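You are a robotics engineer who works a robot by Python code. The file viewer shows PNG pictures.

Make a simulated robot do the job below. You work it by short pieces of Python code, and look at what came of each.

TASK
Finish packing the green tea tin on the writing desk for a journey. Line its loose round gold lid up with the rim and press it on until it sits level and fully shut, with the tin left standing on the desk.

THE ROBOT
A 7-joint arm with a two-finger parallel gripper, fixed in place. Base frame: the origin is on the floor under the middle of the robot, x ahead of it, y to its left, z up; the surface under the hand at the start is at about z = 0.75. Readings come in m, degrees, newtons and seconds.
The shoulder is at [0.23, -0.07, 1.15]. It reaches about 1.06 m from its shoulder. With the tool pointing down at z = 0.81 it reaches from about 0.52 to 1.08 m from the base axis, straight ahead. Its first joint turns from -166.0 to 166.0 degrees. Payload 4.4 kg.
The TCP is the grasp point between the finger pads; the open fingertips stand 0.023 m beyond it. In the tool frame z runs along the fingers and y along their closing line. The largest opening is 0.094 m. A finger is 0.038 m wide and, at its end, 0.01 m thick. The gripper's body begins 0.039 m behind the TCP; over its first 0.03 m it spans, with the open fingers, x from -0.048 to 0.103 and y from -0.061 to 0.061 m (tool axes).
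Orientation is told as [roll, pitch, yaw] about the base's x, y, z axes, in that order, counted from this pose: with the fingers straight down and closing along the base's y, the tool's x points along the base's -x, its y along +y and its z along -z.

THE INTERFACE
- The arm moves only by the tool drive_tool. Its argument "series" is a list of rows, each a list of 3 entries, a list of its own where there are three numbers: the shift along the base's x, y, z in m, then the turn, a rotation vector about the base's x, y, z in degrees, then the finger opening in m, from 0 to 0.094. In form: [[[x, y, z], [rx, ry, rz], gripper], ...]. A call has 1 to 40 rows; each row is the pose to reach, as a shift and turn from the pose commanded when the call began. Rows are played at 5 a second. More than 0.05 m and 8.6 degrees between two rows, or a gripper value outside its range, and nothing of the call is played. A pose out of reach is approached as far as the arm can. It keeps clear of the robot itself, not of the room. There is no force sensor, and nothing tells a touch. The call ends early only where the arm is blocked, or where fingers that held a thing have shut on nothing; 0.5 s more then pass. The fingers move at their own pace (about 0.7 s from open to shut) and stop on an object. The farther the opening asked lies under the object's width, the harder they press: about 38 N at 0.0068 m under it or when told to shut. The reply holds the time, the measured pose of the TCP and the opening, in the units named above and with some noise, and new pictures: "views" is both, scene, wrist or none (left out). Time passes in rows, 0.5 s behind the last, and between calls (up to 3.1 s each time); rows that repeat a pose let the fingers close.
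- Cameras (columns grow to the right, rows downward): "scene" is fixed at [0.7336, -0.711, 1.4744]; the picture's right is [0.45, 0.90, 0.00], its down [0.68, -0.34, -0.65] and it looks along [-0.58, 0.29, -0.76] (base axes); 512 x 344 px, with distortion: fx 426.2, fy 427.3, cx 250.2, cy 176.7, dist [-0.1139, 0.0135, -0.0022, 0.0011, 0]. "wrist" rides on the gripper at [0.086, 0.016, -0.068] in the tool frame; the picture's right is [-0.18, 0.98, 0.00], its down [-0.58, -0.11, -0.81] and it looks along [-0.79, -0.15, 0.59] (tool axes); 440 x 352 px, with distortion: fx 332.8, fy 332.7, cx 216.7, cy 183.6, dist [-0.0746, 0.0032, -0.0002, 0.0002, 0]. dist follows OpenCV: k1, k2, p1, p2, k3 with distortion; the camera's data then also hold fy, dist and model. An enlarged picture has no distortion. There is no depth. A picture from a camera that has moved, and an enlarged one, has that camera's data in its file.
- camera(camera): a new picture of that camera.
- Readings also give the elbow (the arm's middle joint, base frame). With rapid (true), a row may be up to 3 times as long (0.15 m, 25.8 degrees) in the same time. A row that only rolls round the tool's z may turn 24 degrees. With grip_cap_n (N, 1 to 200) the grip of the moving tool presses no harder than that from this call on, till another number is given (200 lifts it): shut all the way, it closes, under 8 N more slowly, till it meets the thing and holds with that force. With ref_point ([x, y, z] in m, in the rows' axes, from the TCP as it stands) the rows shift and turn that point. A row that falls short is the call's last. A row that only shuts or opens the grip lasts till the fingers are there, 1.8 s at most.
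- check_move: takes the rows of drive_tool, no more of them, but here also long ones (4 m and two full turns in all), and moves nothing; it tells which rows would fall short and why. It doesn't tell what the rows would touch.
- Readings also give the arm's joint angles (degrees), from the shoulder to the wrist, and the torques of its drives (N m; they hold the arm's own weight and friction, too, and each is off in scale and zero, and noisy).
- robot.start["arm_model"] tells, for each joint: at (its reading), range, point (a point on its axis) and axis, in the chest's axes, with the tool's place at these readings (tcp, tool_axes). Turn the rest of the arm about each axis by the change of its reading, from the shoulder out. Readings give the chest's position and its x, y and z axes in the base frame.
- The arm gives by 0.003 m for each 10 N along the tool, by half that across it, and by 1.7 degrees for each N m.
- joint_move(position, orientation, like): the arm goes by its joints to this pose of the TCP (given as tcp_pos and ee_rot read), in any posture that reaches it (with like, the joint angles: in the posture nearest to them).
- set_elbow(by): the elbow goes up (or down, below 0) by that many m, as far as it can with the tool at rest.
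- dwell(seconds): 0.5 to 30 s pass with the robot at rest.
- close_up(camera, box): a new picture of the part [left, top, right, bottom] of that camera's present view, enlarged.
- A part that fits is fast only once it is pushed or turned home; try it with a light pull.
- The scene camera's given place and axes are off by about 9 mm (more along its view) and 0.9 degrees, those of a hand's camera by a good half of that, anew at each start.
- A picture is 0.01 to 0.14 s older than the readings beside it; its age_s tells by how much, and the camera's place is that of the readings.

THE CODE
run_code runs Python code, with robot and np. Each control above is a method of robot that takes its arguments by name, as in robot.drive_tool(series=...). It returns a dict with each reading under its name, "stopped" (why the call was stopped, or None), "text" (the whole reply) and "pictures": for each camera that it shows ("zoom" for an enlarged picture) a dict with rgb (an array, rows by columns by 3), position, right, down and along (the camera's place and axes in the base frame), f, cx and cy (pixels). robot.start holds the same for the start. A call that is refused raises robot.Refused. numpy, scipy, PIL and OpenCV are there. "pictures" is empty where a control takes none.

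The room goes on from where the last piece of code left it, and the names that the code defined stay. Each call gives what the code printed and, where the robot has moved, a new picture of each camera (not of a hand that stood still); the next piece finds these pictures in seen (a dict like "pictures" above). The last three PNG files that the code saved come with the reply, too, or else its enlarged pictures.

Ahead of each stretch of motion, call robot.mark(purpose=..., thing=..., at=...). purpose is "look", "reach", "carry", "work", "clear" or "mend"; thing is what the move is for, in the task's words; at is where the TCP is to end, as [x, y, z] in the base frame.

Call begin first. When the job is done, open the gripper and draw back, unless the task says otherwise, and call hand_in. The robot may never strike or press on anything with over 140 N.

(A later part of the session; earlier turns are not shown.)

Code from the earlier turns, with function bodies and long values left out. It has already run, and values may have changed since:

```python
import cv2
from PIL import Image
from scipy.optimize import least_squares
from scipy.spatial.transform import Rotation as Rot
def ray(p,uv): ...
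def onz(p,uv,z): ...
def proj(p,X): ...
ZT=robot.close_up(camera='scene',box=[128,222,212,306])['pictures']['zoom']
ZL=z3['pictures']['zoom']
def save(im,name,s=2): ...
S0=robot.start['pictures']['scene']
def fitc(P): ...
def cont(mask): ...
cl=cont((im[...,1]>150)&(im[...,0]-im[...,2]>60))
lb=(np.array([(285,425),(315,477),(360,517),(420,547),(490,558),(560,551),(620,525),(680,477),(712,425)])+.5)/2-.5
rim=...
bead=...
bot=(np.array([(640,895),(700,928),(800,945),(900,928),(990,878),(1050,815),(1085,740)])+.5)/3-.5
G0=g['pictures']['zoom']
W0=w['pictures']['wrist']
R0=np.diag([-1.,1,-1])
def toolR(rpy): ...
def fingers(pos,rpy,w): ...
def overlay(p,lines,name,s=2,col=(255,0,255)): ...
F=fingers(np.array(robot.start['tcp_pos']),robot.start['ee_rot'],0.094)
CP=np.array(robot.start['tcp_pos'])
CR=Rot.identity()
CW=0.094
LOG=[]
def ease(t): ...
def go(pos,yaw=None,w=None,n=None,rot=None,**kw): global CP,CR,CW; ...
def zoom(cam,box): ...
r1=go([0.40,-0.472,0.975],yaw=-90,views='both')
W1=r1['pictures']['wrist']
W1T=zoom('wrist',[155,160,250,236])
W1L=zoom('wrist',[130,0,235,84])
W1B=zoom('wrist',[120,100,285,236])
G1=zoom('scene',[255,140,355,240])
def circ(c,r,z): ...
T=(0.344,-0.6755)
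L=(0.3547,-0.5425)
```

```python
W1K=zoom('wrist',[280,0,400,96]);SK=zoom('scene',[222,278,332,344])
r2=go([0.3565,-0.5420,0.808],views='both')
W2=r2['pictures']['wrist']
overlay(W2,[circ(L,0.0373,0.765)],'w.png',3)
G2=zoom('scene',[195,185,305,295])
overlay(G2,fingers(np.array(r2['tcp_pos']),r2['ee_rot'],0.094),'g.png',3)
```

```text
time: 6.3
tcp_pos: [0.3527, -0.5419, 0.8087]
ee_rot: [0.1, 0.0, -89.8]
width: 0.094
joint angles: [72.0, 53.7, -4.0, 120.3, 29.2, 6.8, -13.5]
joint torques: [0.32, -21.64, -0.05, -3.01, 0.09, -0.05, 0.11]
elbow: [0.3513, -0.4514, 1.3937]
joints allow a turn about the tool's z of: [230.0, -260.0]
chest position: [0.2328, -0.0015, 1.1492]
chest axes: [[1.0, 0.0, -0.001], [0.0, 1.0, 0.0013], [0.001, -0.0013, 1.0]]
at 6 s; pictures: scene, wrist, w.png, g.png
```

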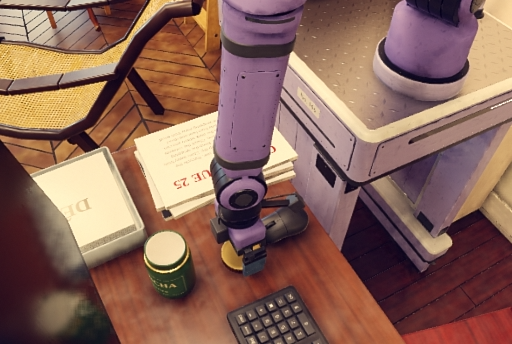

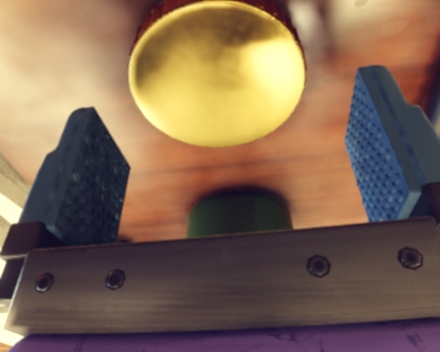

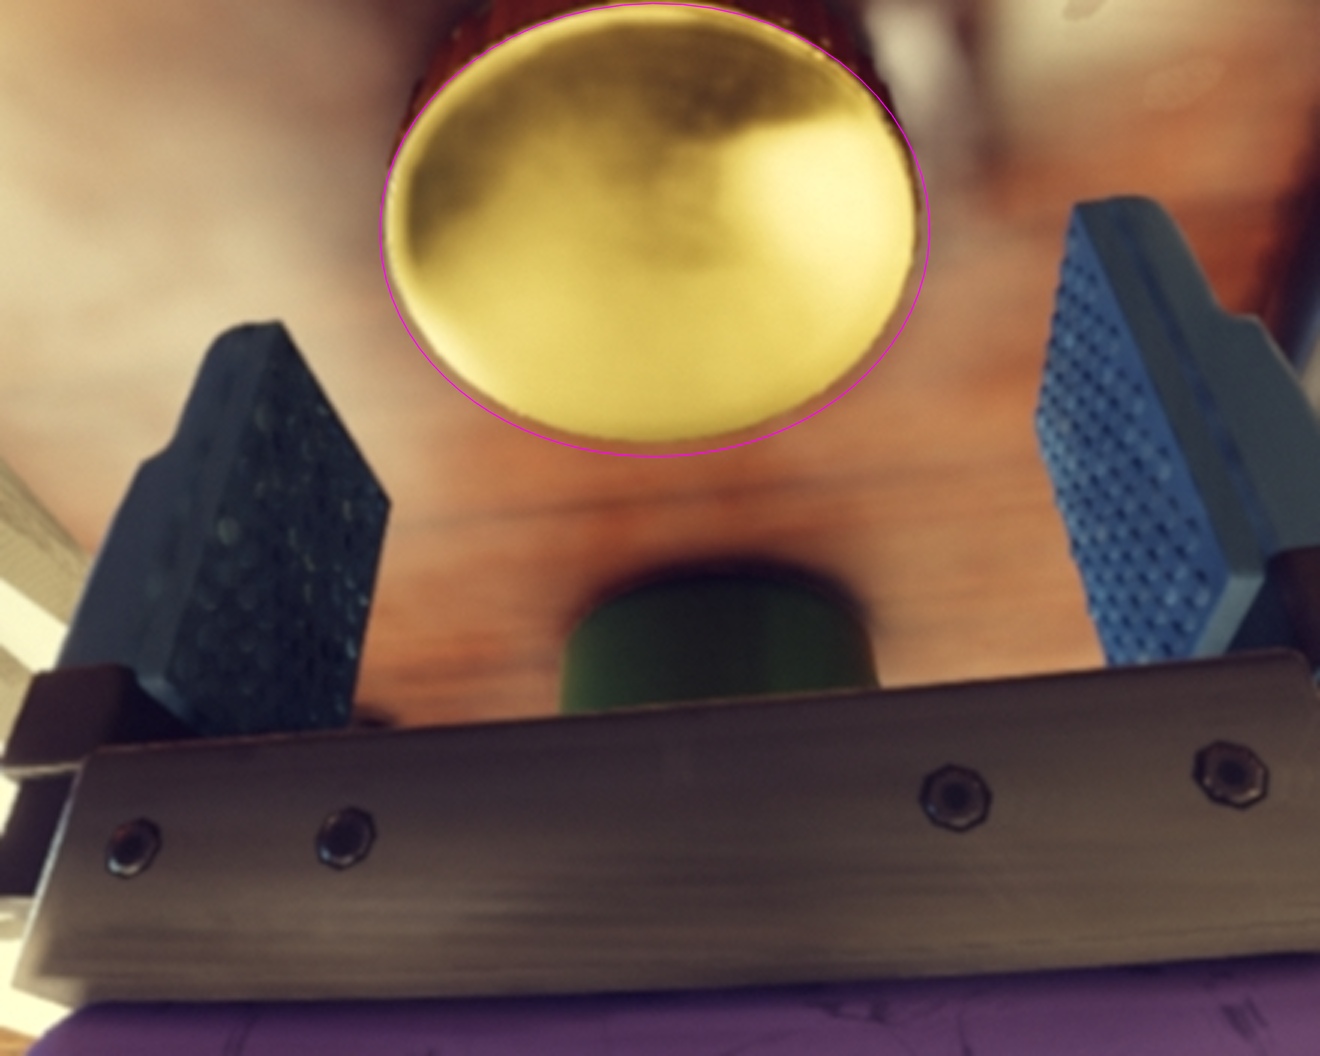

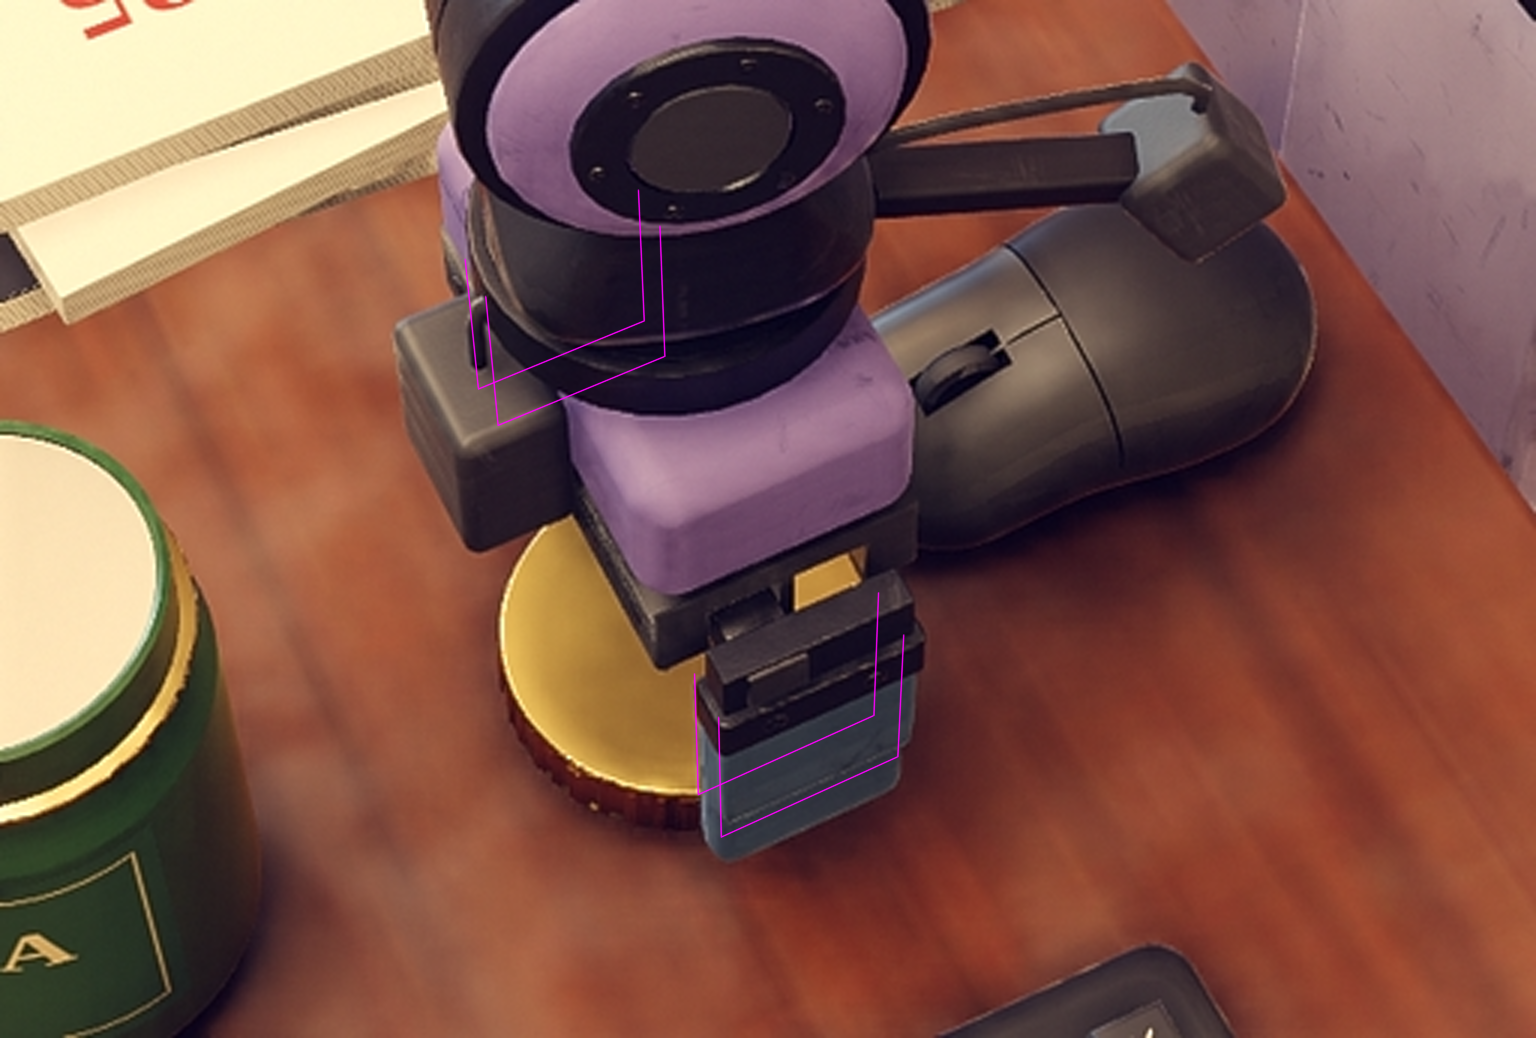

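```python
p=robot.camera(camera='wrist')['pictures']['wrist'];print(W2['position'],p['position'],seen['wrist']['position'])
AM=robot.start['arm_model']
def fk(r):
    q=np.array(r['joint angles'])-np.array(AM['at']);p=np.array(AM['tcp']);R=np.array(AM['tool_axes']).T
    for i in range(6,-1,-1):
        Q=Rot.from_rotvec(np.array(AM['axis'][i])*q[i],degrees=True).as_matrix();o=np.array(AM['point'][i])
        p=Q@(p-o)+o;R=Q@R
    A=np.array(r['chest axes']).T
    return A@p+np.array(r['chest position']),Rot.from_matrix(A@R@R0).as_euler('xyz',degrees=True)
for r in (robot.start,r1,r2):
    print(fk(r),r['tcp_pos'],r['ee_rot'])
    pw=r['pictures']['wrist'];R=toolR(r['ee_rot'])
    print('   cam in tool',R.T@(pw['position']-np.array(r['tcp_pos'])),R.T@pw['right'],R.T@pw['along'])
print(W1T['position'],W1['position'])
W2L=zoom('wrist',[118,0,318,160]);print(W2L['position'])
save(W2L['rgb'],'a.png',3)
FL=zoom('wrist',[0,95,190,247]);FR=zoom('wrist',[240,55,440,215])
save(FL['rgb'],'b.png',3);save(FR['rgb'],'c.png',3)
```

```text
[ 0.37   -0.456   0.8768] [ 0.37   -0.456   0.8768] [ 0.37   -0.456   0.8768]
(array([ 0.452303  , -0.40189552,  1.07943399]), array([ 0.00444213, -0.00671076, -0.06845048])) [0.4551, -0.4037, 1.0785] [0.1, 0.2, 0.0]
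   cam in tool [ 0.08573894  0.01521918 -0.06827467] [-1.84097482e-01  9.82900323e-01  6.72858350e-04] [-0.79465989 -0.1492273   0.58847015]
(array([ 0.39652832, -0.46931078,  0.9759785 ]), array([ 1.67058604e-01,  8.68779436e-03, -8.99526128e+01])) [0.3988, -0.4719, 0.9759] [0.1, 0.0, -89.8]
   cam in tool [ 0.08554328  0.01651806 -0.06837127] [-1.86630543e-01  9.82455470e-01  3.14707880e-04] [-0.79258239 -0.1506988   0.59073788]
(array([ 0.35396225, -0.54098136,  0.80873313]), array([ 1.20582715e-01, -6.42494807e-02, -8.98910430e+01])) [0.3527, -0.5419, 0.8087] [0.1, 0.0, -89.8]
   cam in tool [ 0.08583909  0.01771857 -0.06806918] [-1.85231250e-01  9.82661752e-01 -4.84933309e-04] [-0.79218798 -0.14909916  0.59174067]
[ 0.4149 -0.3863  1.0443] [ 0.4149 -0.3863  1.0443]
[ 0.37   -0.456   0.8768]
at 6 s; pictures: a.png, b.png, c.png
```

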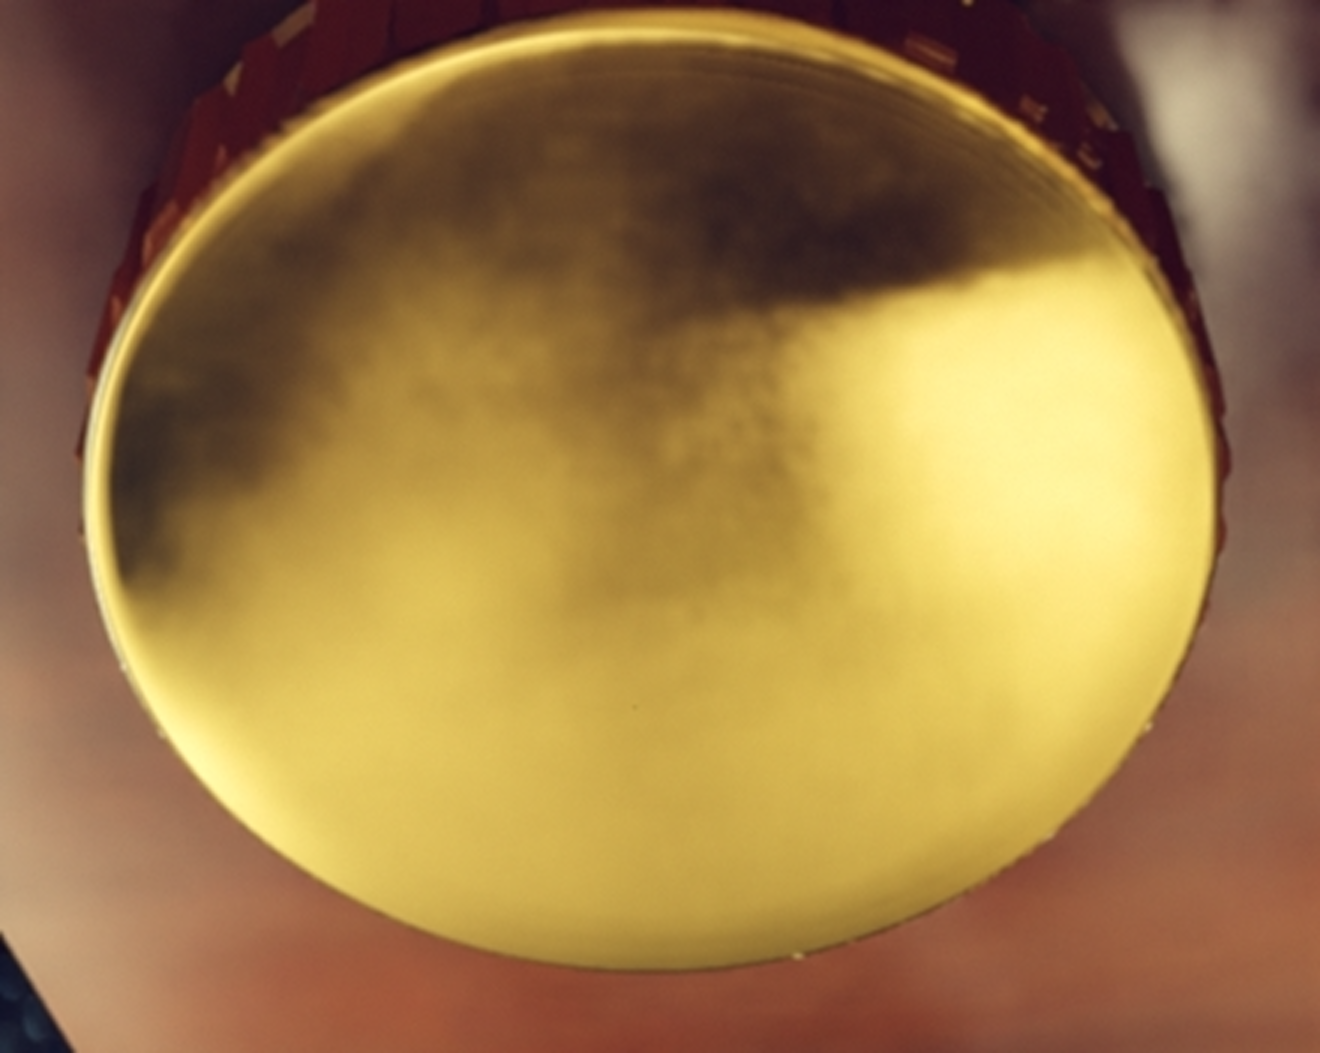

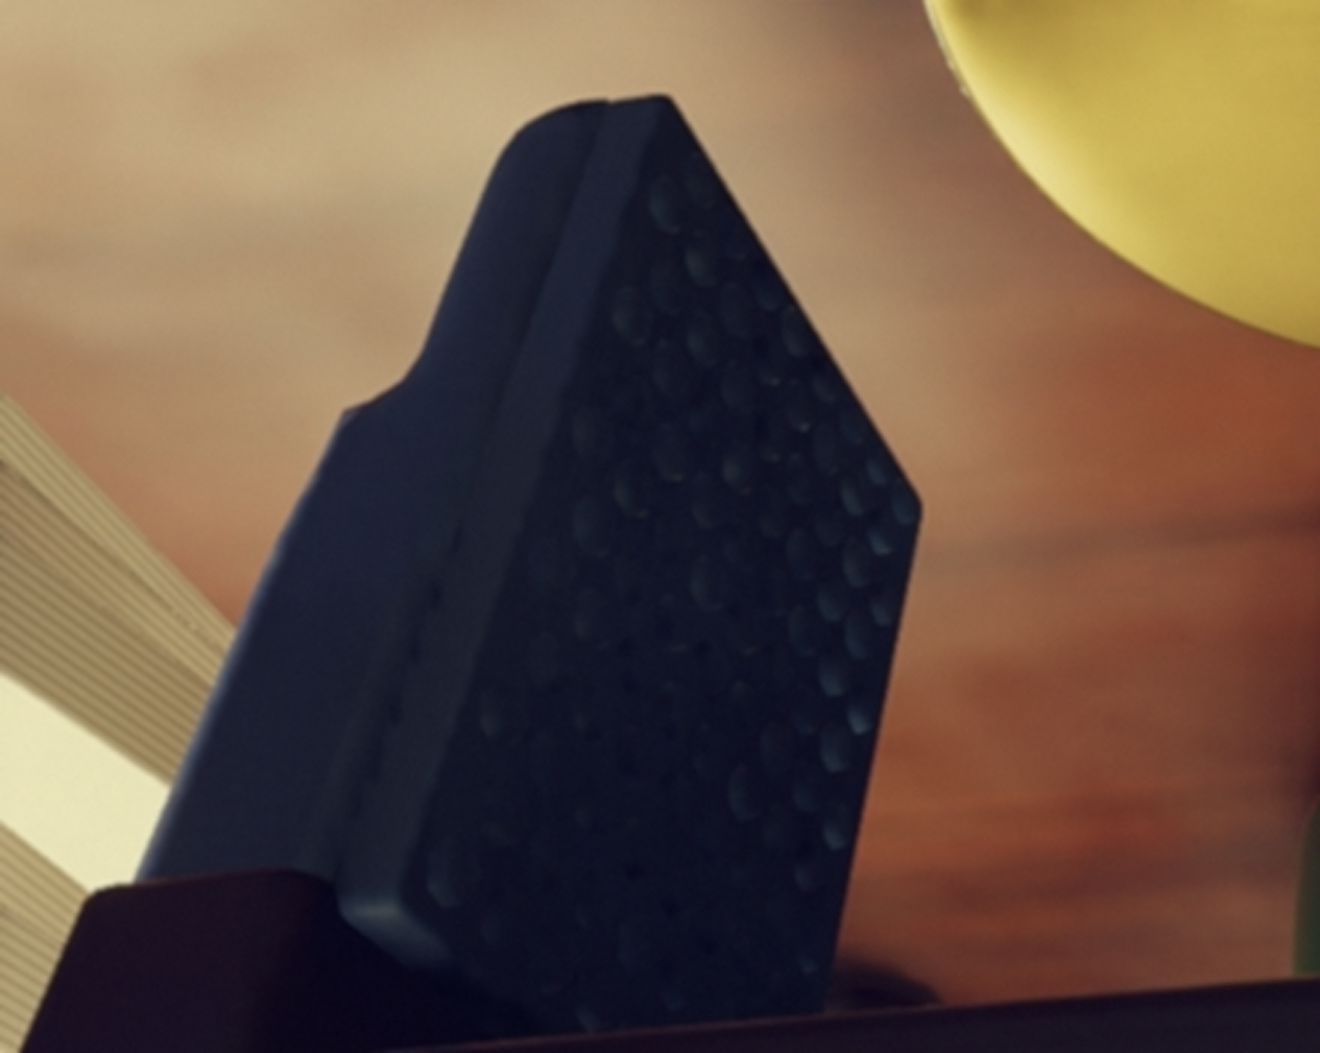

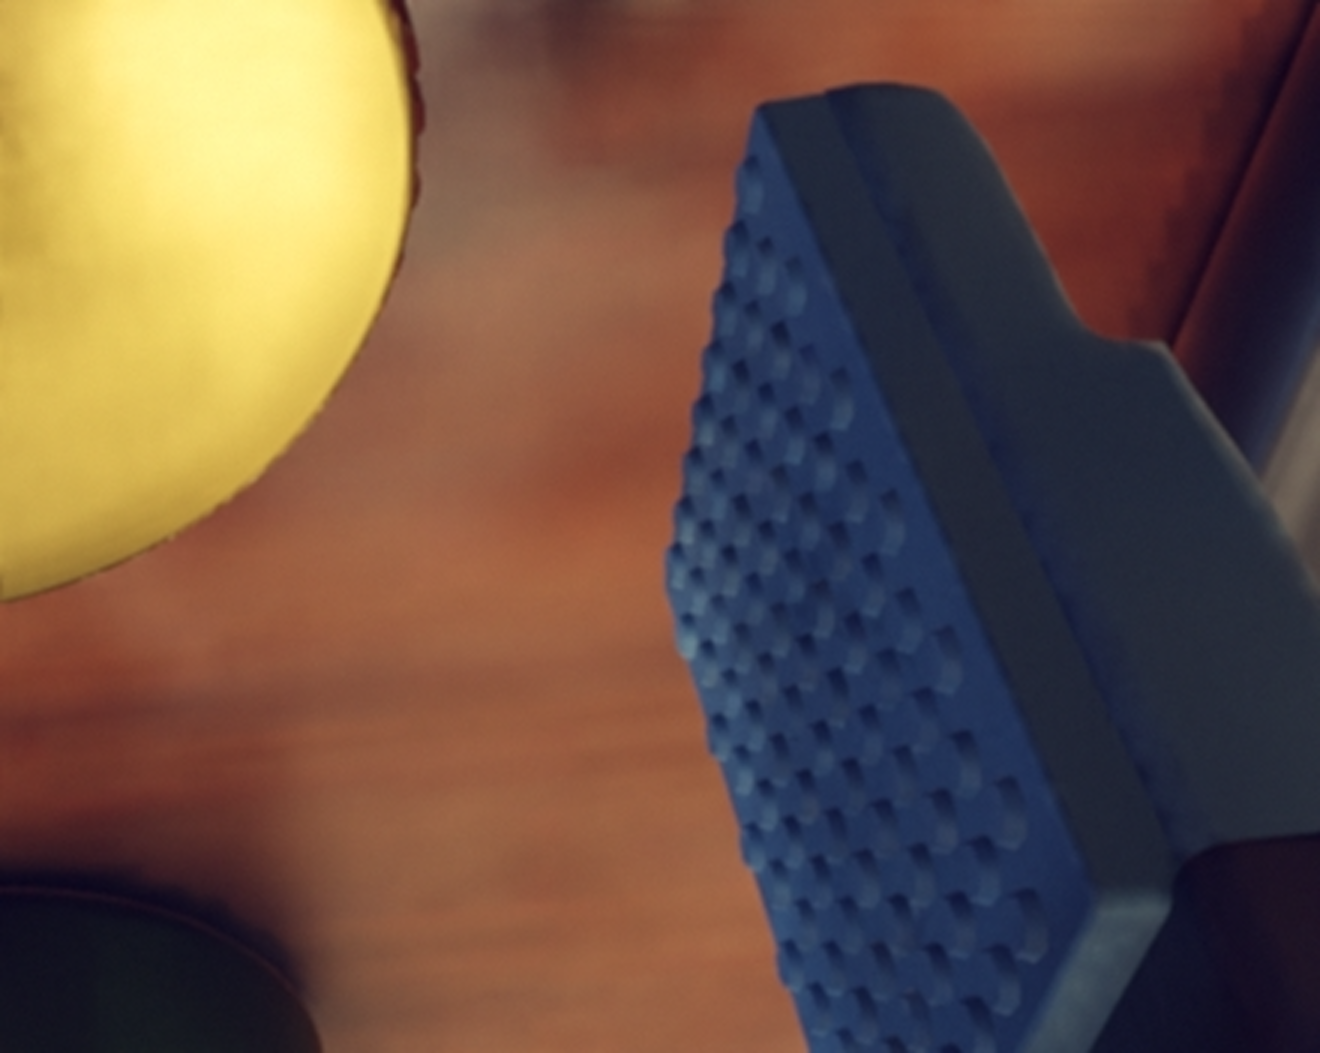

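```python
save(W1K['rgb'],'a.png',3);save(SK['rgb'],'b.png',3);save(W0['rgb'][:90,30:190],'c.png',8)
SL=zoom('wrist',[20,245,140,315]);SR=zoom('wrist',[300,225,435,300])
```

```text
at 6 s; pictures: a.png, b.png, c.png
```

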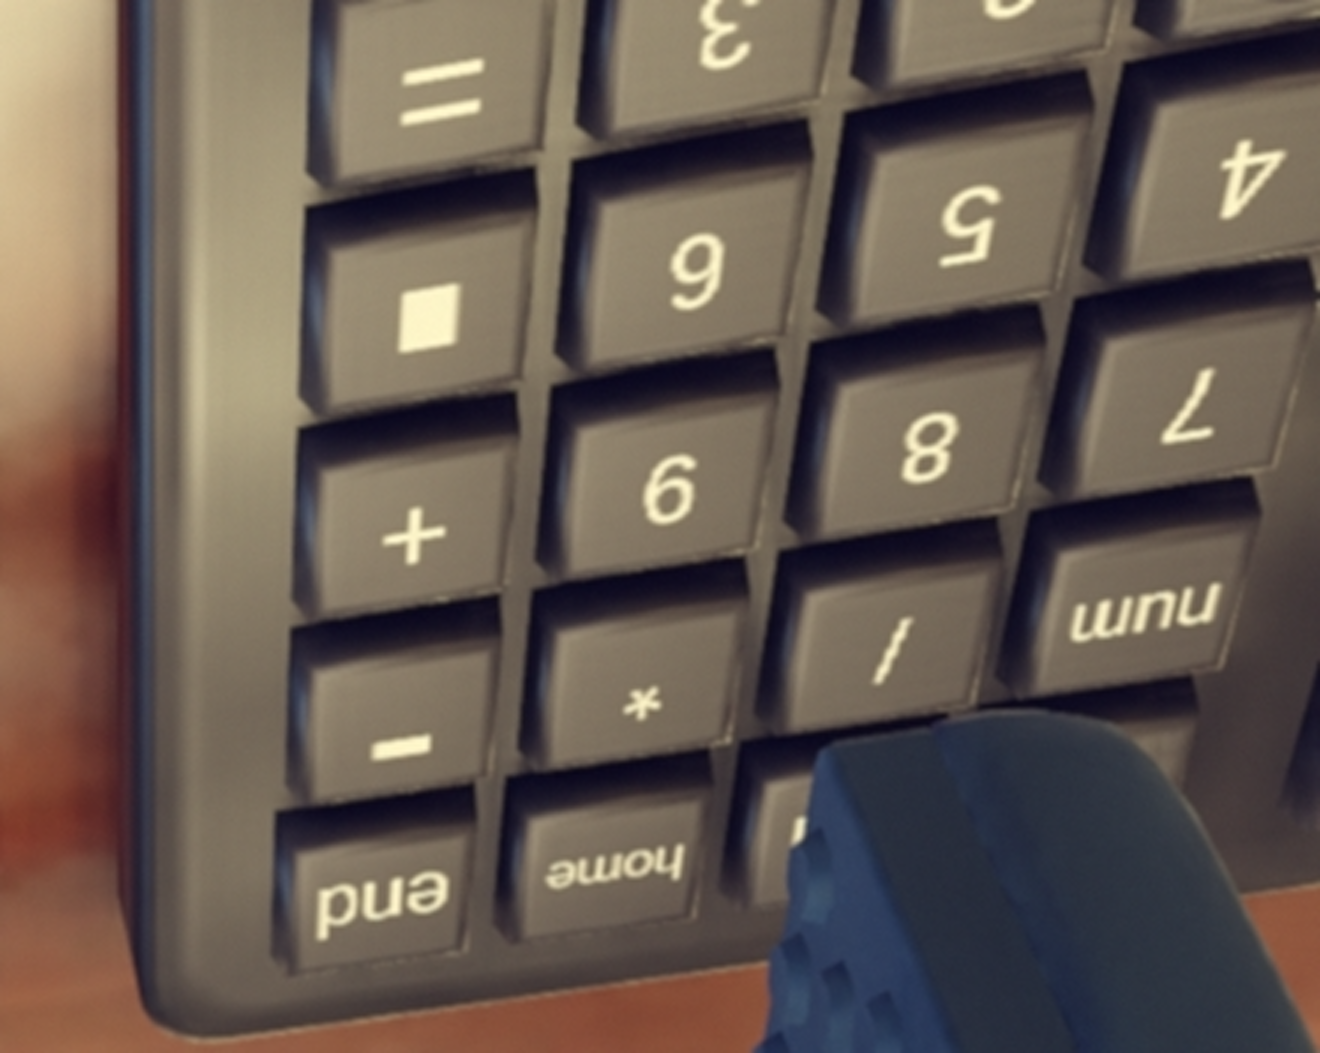

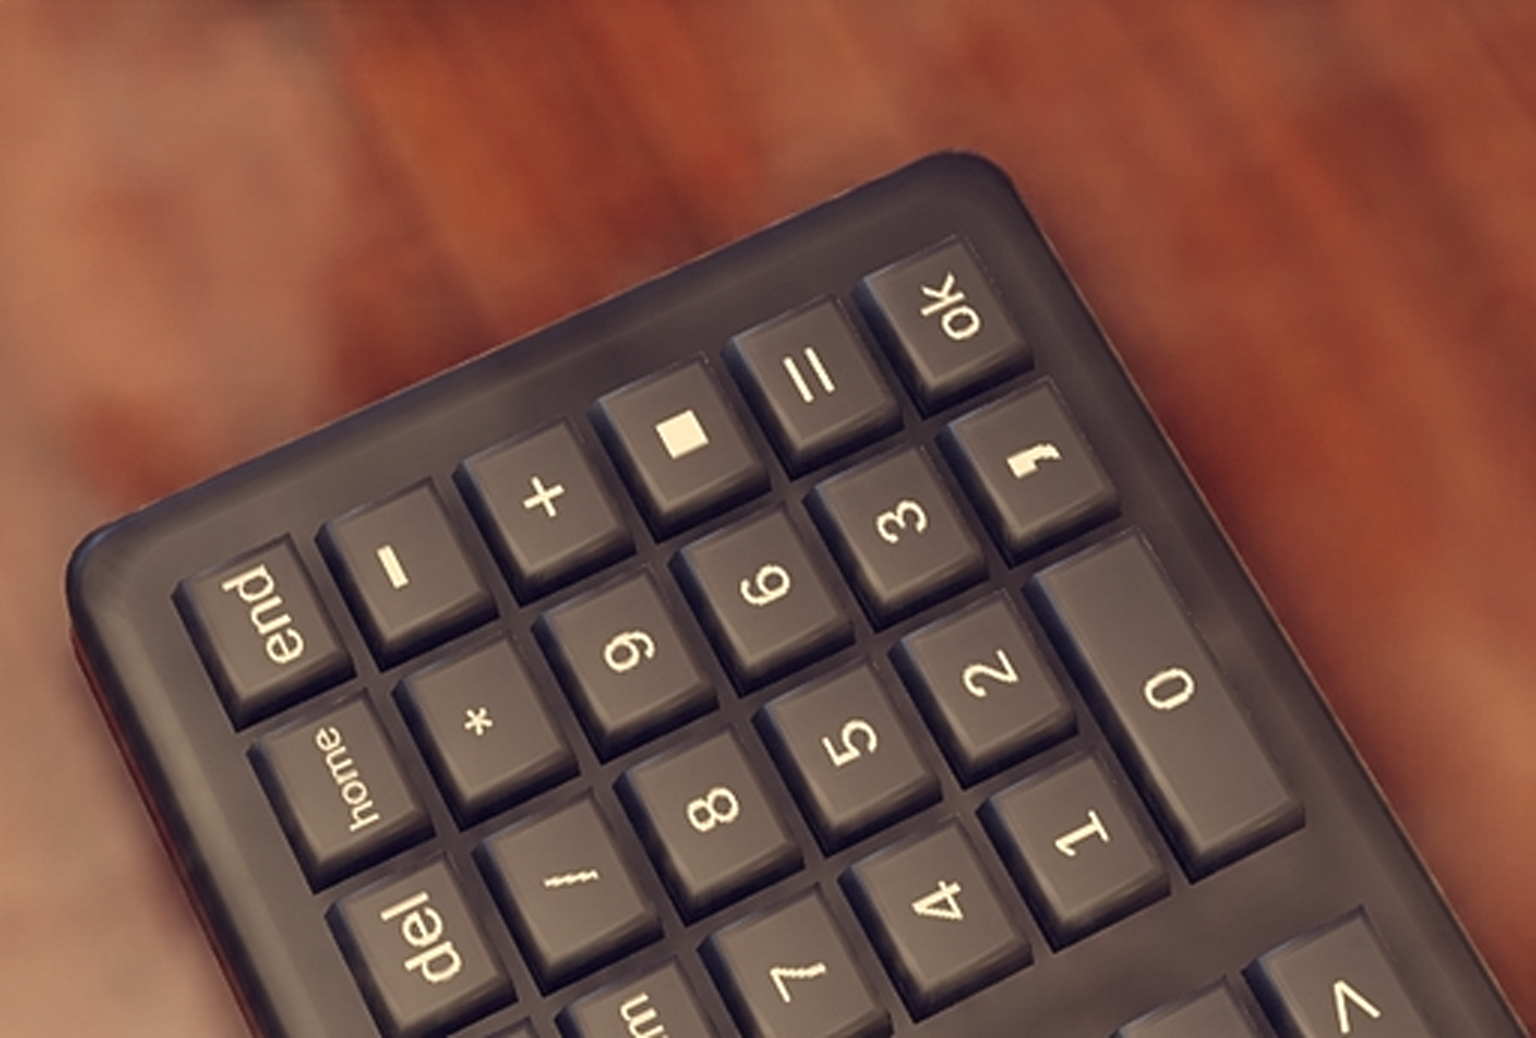

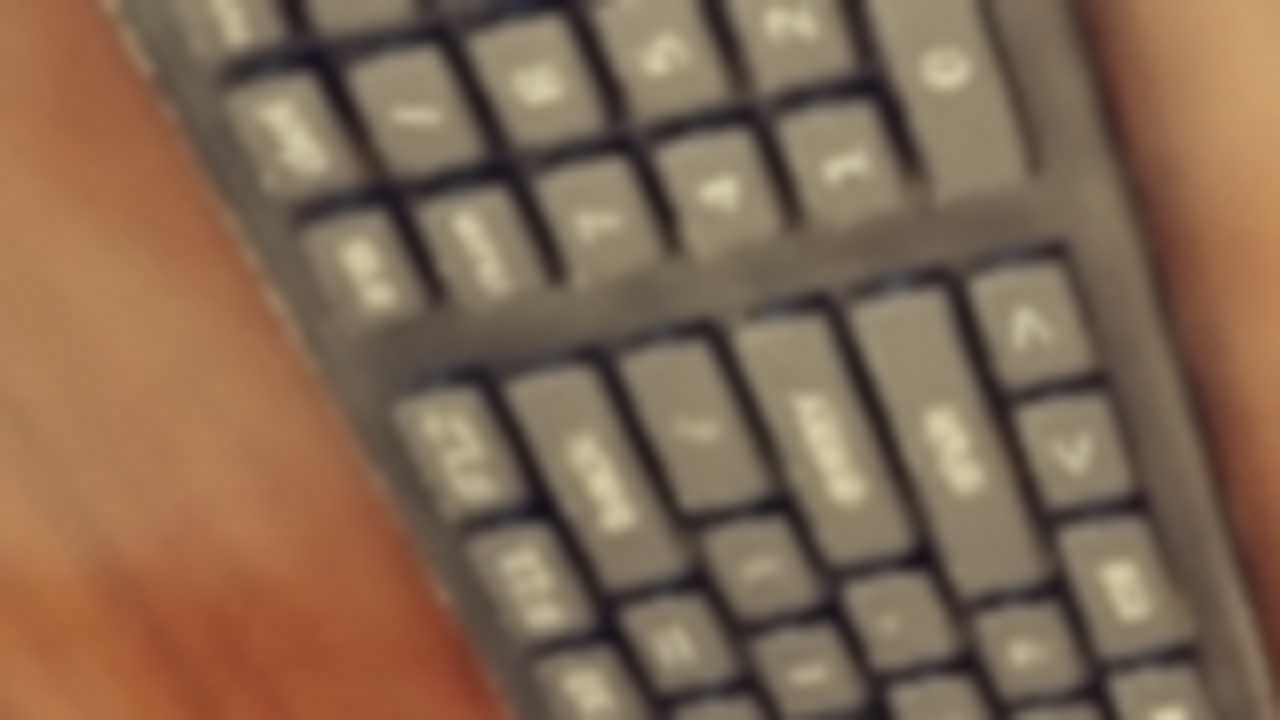

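```python
save(SL['rgb'],'a.png',3);save(SR['rgb'],'b.png',3);save(W1B['rgb'],'c.png',3)
```

```text
at 6 s; pictures: a.png, b.png, c.png
```

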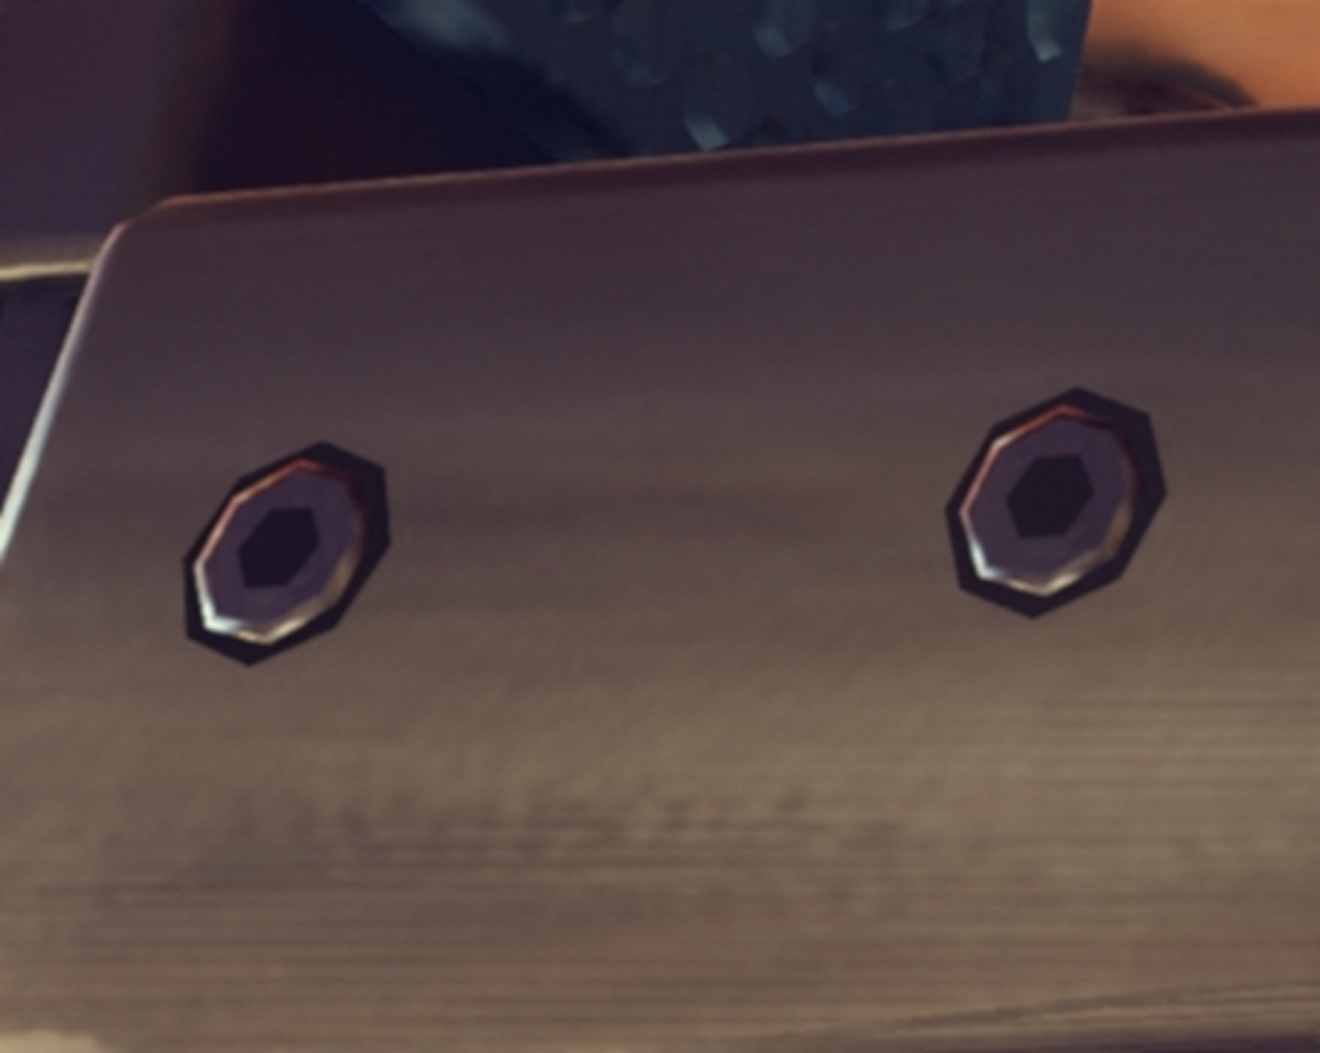

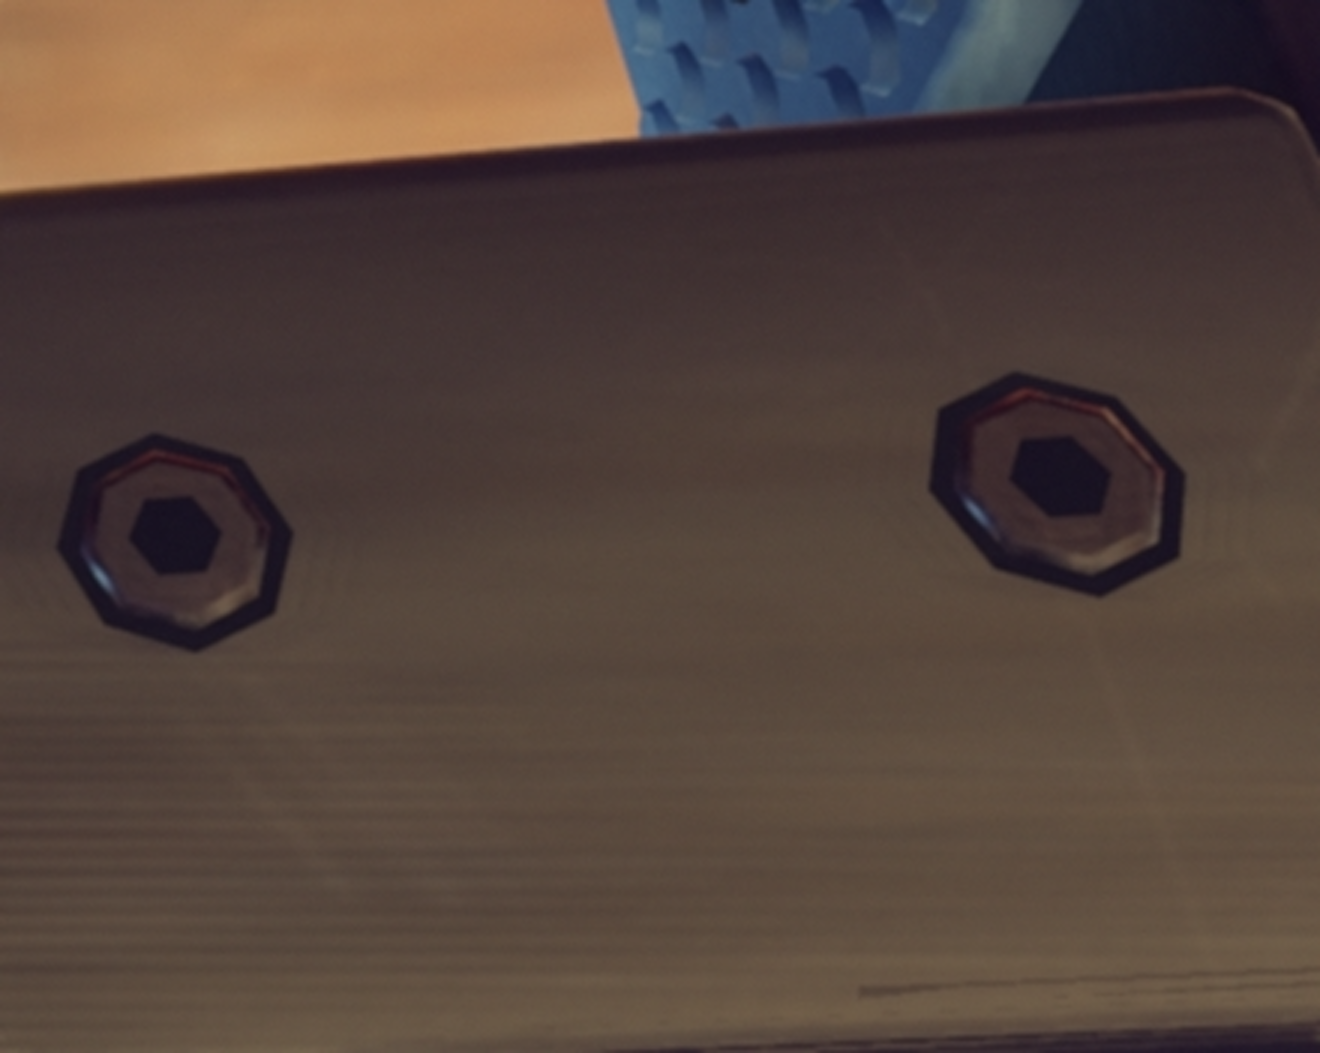

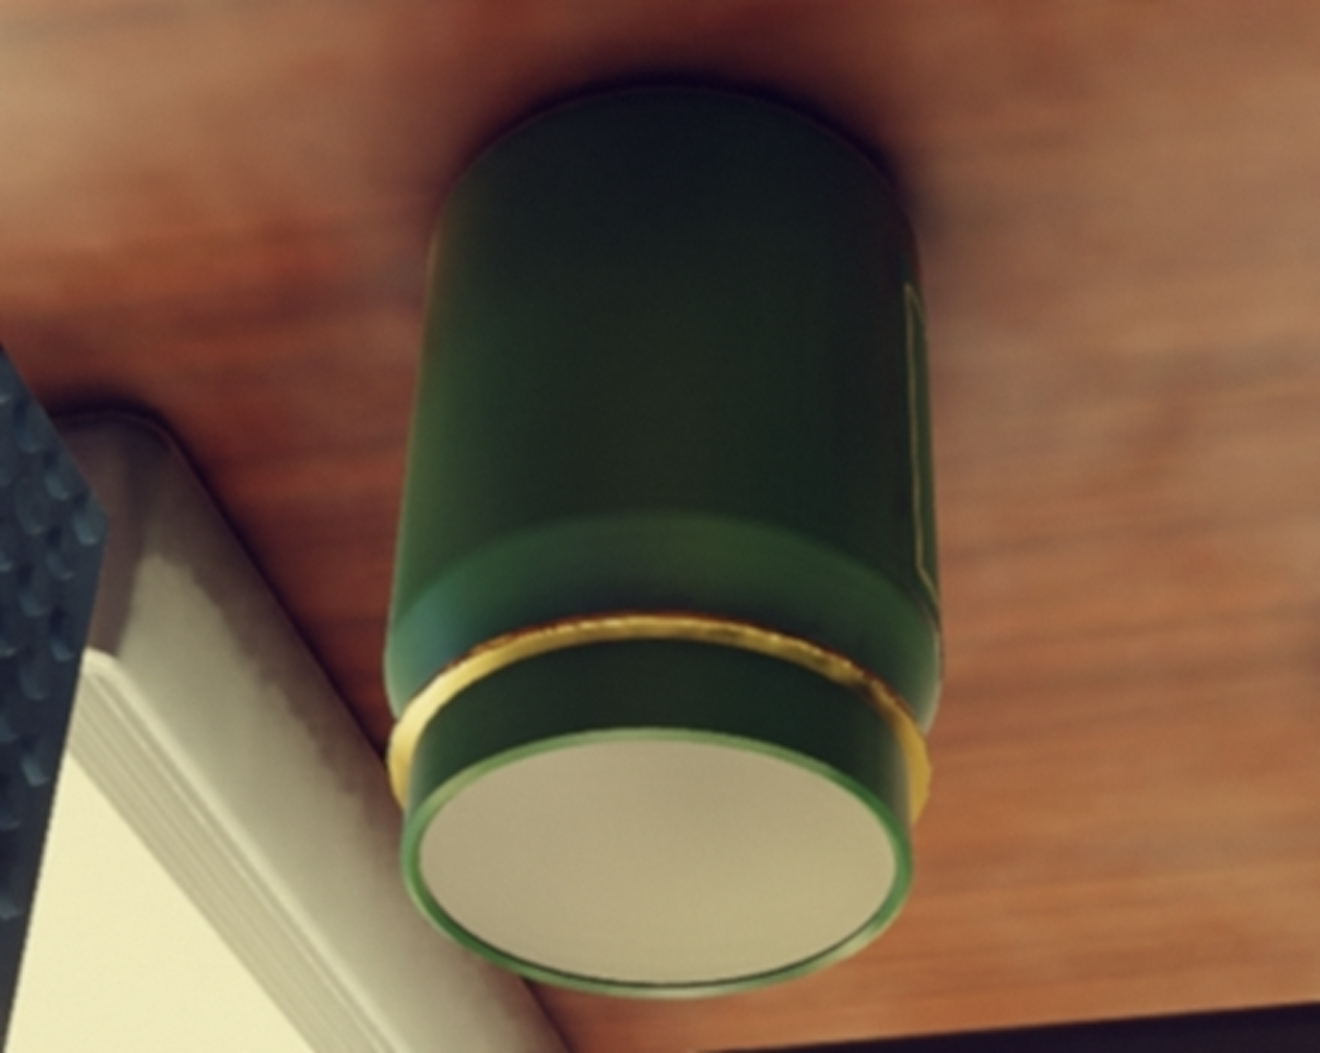

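```python
def U(pts,s): return (np.atleast_2d(np.array(pts,float))+.5)/s-.5
def camR(p):
    M=np.c_[p['right'],p['down'],p['along']];u,_,v=np.linalg.svd(M);return u@v
def nrm(p,uv):
    r=ray(p,uv)@camR(p);return r/r[:,2:3]
POSES=[robot.start,r1,r2]
def nominal():
    t=np.mean([toolR(r['ee_rot']).T@(r['pictures']['wrist']['position']-np.array(r['tcp_pos'])) for r in POSES],0)
    R=Rot.from_matrix([toolR(r['ee_rot']).T@camR(r['pictures']['wrist']) for r in POSES]).mean().as_matrix()
    return t,R
tC,RC=nominal();print(tC,RC)
def pose_from_cam(p):
    R=camR(p)@RC.T;return np.array(p['position'])-R@tC,R
im=W1L['rgb'].astype(int);c1=cont((im[...,1]>150)&(im[...,0]-im[...,2]>55)&(im[...,0]>185))
lid2=U([(660,9),(540,22),(420,58),(320,112),(215,205),(140,305),(95,410),(85,500),(100,605),(165,733),(270,838),(400,918),(530,957),(660,969),(800,956),(930,912),(1050,835),(1145,726),(1205,600),(1218,490),(1198,355),(1150,255),(1070,162),(960,82),(860,38),(760,15)],3)
rim1=U([(640,470),(500,483),(380,519),(280,575),(215,638),(191,710),(215,787),(290,862),(400,919),(530,950),(670,959),(820,946),(950,906),(1050,846),(1105,772),(1113,720),(1085,645),(1010,575),(900,516),(780,481)],3)
bead1=U([(640,262),(500,275),(380,309),(280,360),(205,435),(170,520),(180,590),(780,275),(900,309),(1010,366),(1100,446),(1145,540),(1135,605)],3)
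neck1=U([(640,308),(500,321),(380,356),(280,416),(225,480),(780,321),(900,355),(1000,405),(1075,475)],3)
neckS=U([(480,452),(520,519),(590,572),(700,595),(800,578),(890,528),(955,452),(987,365)],3)
# (camera, pose index, normalised points, circle name, sigma in m)
CIR=[('s',None,nrm(ZL,cl[::30]),'lid',.0005),('w',1,nrm(W1L,c1[::45]),'lid',.0004),('w',2,nrm(W2L,lid2),'lid',.0004),
 ('s',None,nrm(ZL,lb),'lidb',.0005),('s',None,nrm(ZT,rim),'rim',.0004),('w',1,nrm(W1T,rim1),'rim',.0004),
 ('s',None,nrm(ZT,bead),'bead',.0005),('w',1,nrm(W1T,bead1),'bead',.0005),('s',None,nrm(ZT,neckS),'neck',.0005),('w',1,nrm(W1T,neck1),'neck',.0005),
 ('s',None,nrm(ZT,bot),'bot',.001),('w',1,nrm(W1B,U([(470,168),(530,120),(600,93),(680,85),(760,98),(830,131),(880,178)],3)),'bot',.001),
 ('w',2,nrm(FR,U([(10,889),(100,895),(180,916),(250,955),(300,1005)],3)),'bot',.001)]
KS=dict(sq=(682,435),pl=(544,497),mi=(393,567),st=(478,720),eq=(809,374),e8=(713,808),sl=(571,879),f5=(851,744),f4=(940,902),z0=(1169,689),o1=(1086,833),t2=(990,674))
K1=dict(sq=(429,318),pl=(414,535),mi=(401,748),st=(642,703),eq=(442,92),e8=(930,447),sl=(893,651),f5=(970,226),f4=(1248,175))
K0=dict(e8=(537,85),sl=(414,115),f5=(660,56),f4=(720,192),z0=(945,68),o1=(848,166),t2=(792,22))
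PTS=[('s',None,nrm(SK,U(v,3))[0],k,.0004) for k,v in KS.items()]+[('w',1,nrm(W1K,U(v,3))[0],k,.0008) for k,v in K1.items()]+[('w',0,nrm(W0,U(v,8)+[30,0])[0],k,.002) for k,v in K0.items()]
# tool marks: (cam, pose, point, name, signs, sigma rad)
TP=[('s',0,G0,2,(234,376),'fs',(1,-1)),('s',0,G0,2,(288,440),'fs',(-1,-1)),('s',0,G0,2,(448,401),'so',(-1,-1)),('s',0,G0,2,(523,371),'si',(-1,-1)),('s',0,G0,2,(404,442),'bc',(-1,-1)),
('s',1,G1,3,(835,698),'fs',(-1,1)),('s',1,G1,3,(963,640),'fs',(1,1)),('s',1,G1,3,(579,451),'si',(-1,1)),('s',1,G1,3,(649,545),'so',(-1,1)),('s',1,G1,3,(679,626),'bc',(-1,1)),
('s',2,G2,3,(778,721),'fs',(-1,1)),('s',2,G2,3,(878,677),'fs',(1,1)),('s',2,G2,3,(661,670),'bc',(-1,1)),('s',0,G0,2,(685,477),'tip',(-1,1)),
('w',2,SL,3,(287,553),'so',(1,-1)),('w',2,SL,3,(1056,503),'si',(1,-1)),('w',2,SR,3,(175,542),'si',(1,1)),('w',2,SR,3,(1058,484),'so',(1,1)),
('w',2,FL,3,(669,94),'tip',(1,-1)),('w',2,FL,3,(925,503),'tip',(-1,-1)),('w',2,FR,3,(757,103),'tip',(1,1)),('w',2,FR,3,(668,590),'tip',(-1,1))]
TP=[(c,i,nrm(p,U(uv,s))[0],k,sg,.0006 if c=='s' else (.002 if k=='tip' else .001)) for c,i,p,s,uv,k,sg in TP]
PAR={}
def par(n,v,s): PAR[n]=(np.atleast_1d(np.array(v,float)),np.atleast_1d(np.array(s,float))*np.ones(np.size(v)))
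par('wt',[0]*3,.003);par('wr',[0]*3,np.radians(.35));par('st',[0]*3,.007);par('sr',[0]*3,np.radians(.6))
for i in range(3):par(f'pt{i}',[0]*3,.0006);par(f'pr{i}',[0]*3,np.radians(.1))
par('L',L,1);par('T',T,1)
for k,v in dict(lid=(.037,.765),lidb=(.038,.75),rim=(.035,.864),bead=(.038,.848),neck=(.035,.85),bot=(.041,.75)).items():par(k,v,1)
for k,v in KS.items():par('k'+k,onz(SK,U(v,3),.77)[0],1)
par('fs',(.011,.062,-.022),1);par('so',(.024,.045,-.045),1);par('siy',.028,1);par('bc',(.024,.055,-.039),(1,1,.001));par('tip',(.019,.047,.023),(.0007,.0005,.0005))
def RV(v): return Rot.from_rotvec(v).as_matrix()
def tpose(P,i):
    t,R=pose_from_cam(POSES[i]['pictures']['wrist']);return t+P[f'pt{i}'],RV(P[f'pr{i}'])@R
def campose(P,c,i):
    if c=='s':return np.array(S0['position'])+P['st'],RV(P['sr'])@camR(S0)
    t,R=tpose(P,i);return t+R@(tC+P['wt']),R@RV(P['wr'])@RC
def unpack(x):
    P={};j=0
    for k,(v,s) in PAR.items():P[k]=x[j:j+len(v)];j+=len(v)
    return P
EXTRA=[]
def res(x,show=False):
    P=unpack(x);out=[(P[k]-v)/s for k,(v,s) in PAR.items()]
    C={('s',None):campose(P,'s',None)};TPs={}
    for i in range(len(POSES)):C[('w',i)]=campose(P,'w',i);C[('s',i)]=C[('s',None)];TPs[i]=tpose(P,i)
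    for c,i,n,k,s in CIR:
        o,R=C[(c,i)];d=n@R.T;r,z=P[k];X=o+d*((z-o[2])/d[:,2:3])
        e=np.linalg.norm(X[:,:2]-P['L' if k.startswith('lid') else 'T'],axis=1)-r;out.append(e/s)
        if show:print(c,i,k,np.round([e.mean()*1e3,e.std()*1e3],2))
    for c,i,n,k,s in PTS:
        o,R=C[(c,i)];X=(P['k'+k]-o)@R;out.append((X[:2]/X[2]-n[:2])/s)
    for c,i,n,k,sg,s in TP:
        q=P[k].copy() if k!='si' else np.array([P['so'][0],P['siy'][0],P['so'][2]])
        q[:2]*=sg;t,Rt=TPs[i];o,R=C[(c,i)];X=(t+Rt@q-o)@R;out.append((X[:2]/X[2]-n[:2])/s)
        if show:print(c,i,k,np.round(out[-1],1))
    for f in EXTRA:out.append(f(P,C,TPs,show))
    return np.concatenate(out)
def solve(show=True):
    x0=np.concatenate([v for v,s in PAR.values()]);s=least_squares(res,x0,x_scale=.001,loss='soft_l1',f_scale=2)
    P=unpack(s.x);E=unpack(np.sqrt(np.diag(np.linalg.inv(s.jac.T@s.jac))));res(s.x,show);print('cost',s.cost,len(s.fun))
    for k in P:
        if k[0]!='k':print(k,np.round(P[k],4),np.round(E[k],4))
    print([round(P['k'+k][2],4) for k in KS])
    return P
np.set_printoptions(suppress=True,precision=4)
P=solve()
```

```text
[ 0.0857071   0.01648527 -0.06823838] [[-1.85323914e-01 -5.80135307e-01 -7.93157028e-01]
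 [ 9.82677475e-01 -1.09275797e-01 -1.49678921e-01]
 [ 1.61160459e-04 -8.07156630e-01  5.90337318e-01]]
s None lid [-0.15  0.36]
w 1 lid [-0.01  0.19]
w 2 lid [0.08 0.22]
s None lidb [0.  0.2]
s None rim [0.06 0.22]
w 1 rim [-0.05  0.33]
s None bead [-0.02  0.2 ]
w 1 bead [0.01 0.35]
s None neck [0.03 0.17]
w 1 neck [-0.02  0.12]
s None bot [0.26 0.37]
w 1 bot [-0.15  0.29]
w 2 bot [-0.14  0.41]
s 0 fs [-0.  -0.1]
s 0 fs [ 0.5 -0.2]
s 0 so [-0.  0.]
s 0 si [0.1 0.5]
s 0 bc [-0.2  0.2]
s 1 fs [ 0.3 -0.5]
s 1 fs [0.7 0.8]
s 1 si [ 0.6 -0.8]
s 1 so [-0.3 -0.6]
s 1 bc [-0.2 -0.4]
s 2 fs [-0.7  0.5]
s 2 fs [-1.2  0.3]
s 2 bc [0.  0.1]
s 0 tip [-0.2 -0.4]
w 2 so [0.1 0.3]
w 2 si [ 0. -0.]
w 2 si [ 0.  -0.1]
w 2 so [ 0.1 -0.3]
w 2 tip [-0.3 -0.1]
w 2 tip [0.1 1.2]
w 2 tip [-0.2 -0.1]
w 2 tip [-0.5 -0.8]
cost 39.97130648753321 368
wt [ 0.0046 -0.0035 -0.0044] [0.0005 0.0002 0.0007]
wr [ 0.0018  0.0034 -0.0045] [0.0009 0.0019 0.0017]
st [-0.0067  0.0071 -0.0055] [0.0016 0.002  0.0017]
sr [-0.0027  0.0002  0.0027] [0.0022 0.0017 0.0027]
pt0 [ 0.0001  0.0001 -0.0001] [0.0005 0.0005 0.0005]
pr0 [ 0.0007 -0.0005  0.0001] [0.0015 0.0016 0.0017]
pt1 [ 0.0005 -0.0004 -0.    ] [0.0004 0.0004 0.0004]
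pr1 [ 0.0015 -0.0011 -0.001 ] [0.0016 0.0013 0.0016]
pt2 [-0.0005  0.0003  0.0001] [0.0005 0.0005 0.0005]
pr2 [-0.0004 -0.0003  0.0013] [0.0017 0.0016 0.0018]
L [ 0.3502 -0.5393] [0.0005 0.0006]
T [ 0.3431 -0.6717] [0.0006 0.0008]
lid [0.037  0.7643] [0.0001 0.001 ]
lidb [0.038  0.7501] [0.0005 0.0016]
rim [0.0348 0.8675] [0.0001 0.0008]
bead [0.0376 0.8515] [0.0002 0.0008]
neck [0.0348 0.8532] [0.0003 0.0008]
bot [0.0391 0.7526] [0.0005 0.0012]
fs [ 0.0099  0.0623 -0.0325] [0.0002 0.0004 0.0007]
so [ 0.0256  0.0391 -0.0472] [0.0003 0.0003 0.0006]
siy [0.0215] [0.0002]
bc [ 0.0251  0.0472 -0.039 ] [0.0005 0.0006 0.0008]
tip [0.0185 0.0473 0.0231] [0.0002 0.0003 0.0005]
[np.float64(0.7722), np.float64(0.7731), np.float64(0.7742), np.float64(0.7742), np.float64(0.7715), np.float64(0.7734), np.float64(0.7741), np.float64(0.7722), np.float64(0.7723), np.float64(0.7702), np.float64(0.7713), np.float64(0.7711)]
at 6 s; pictures: none, as the robot has not moved
```

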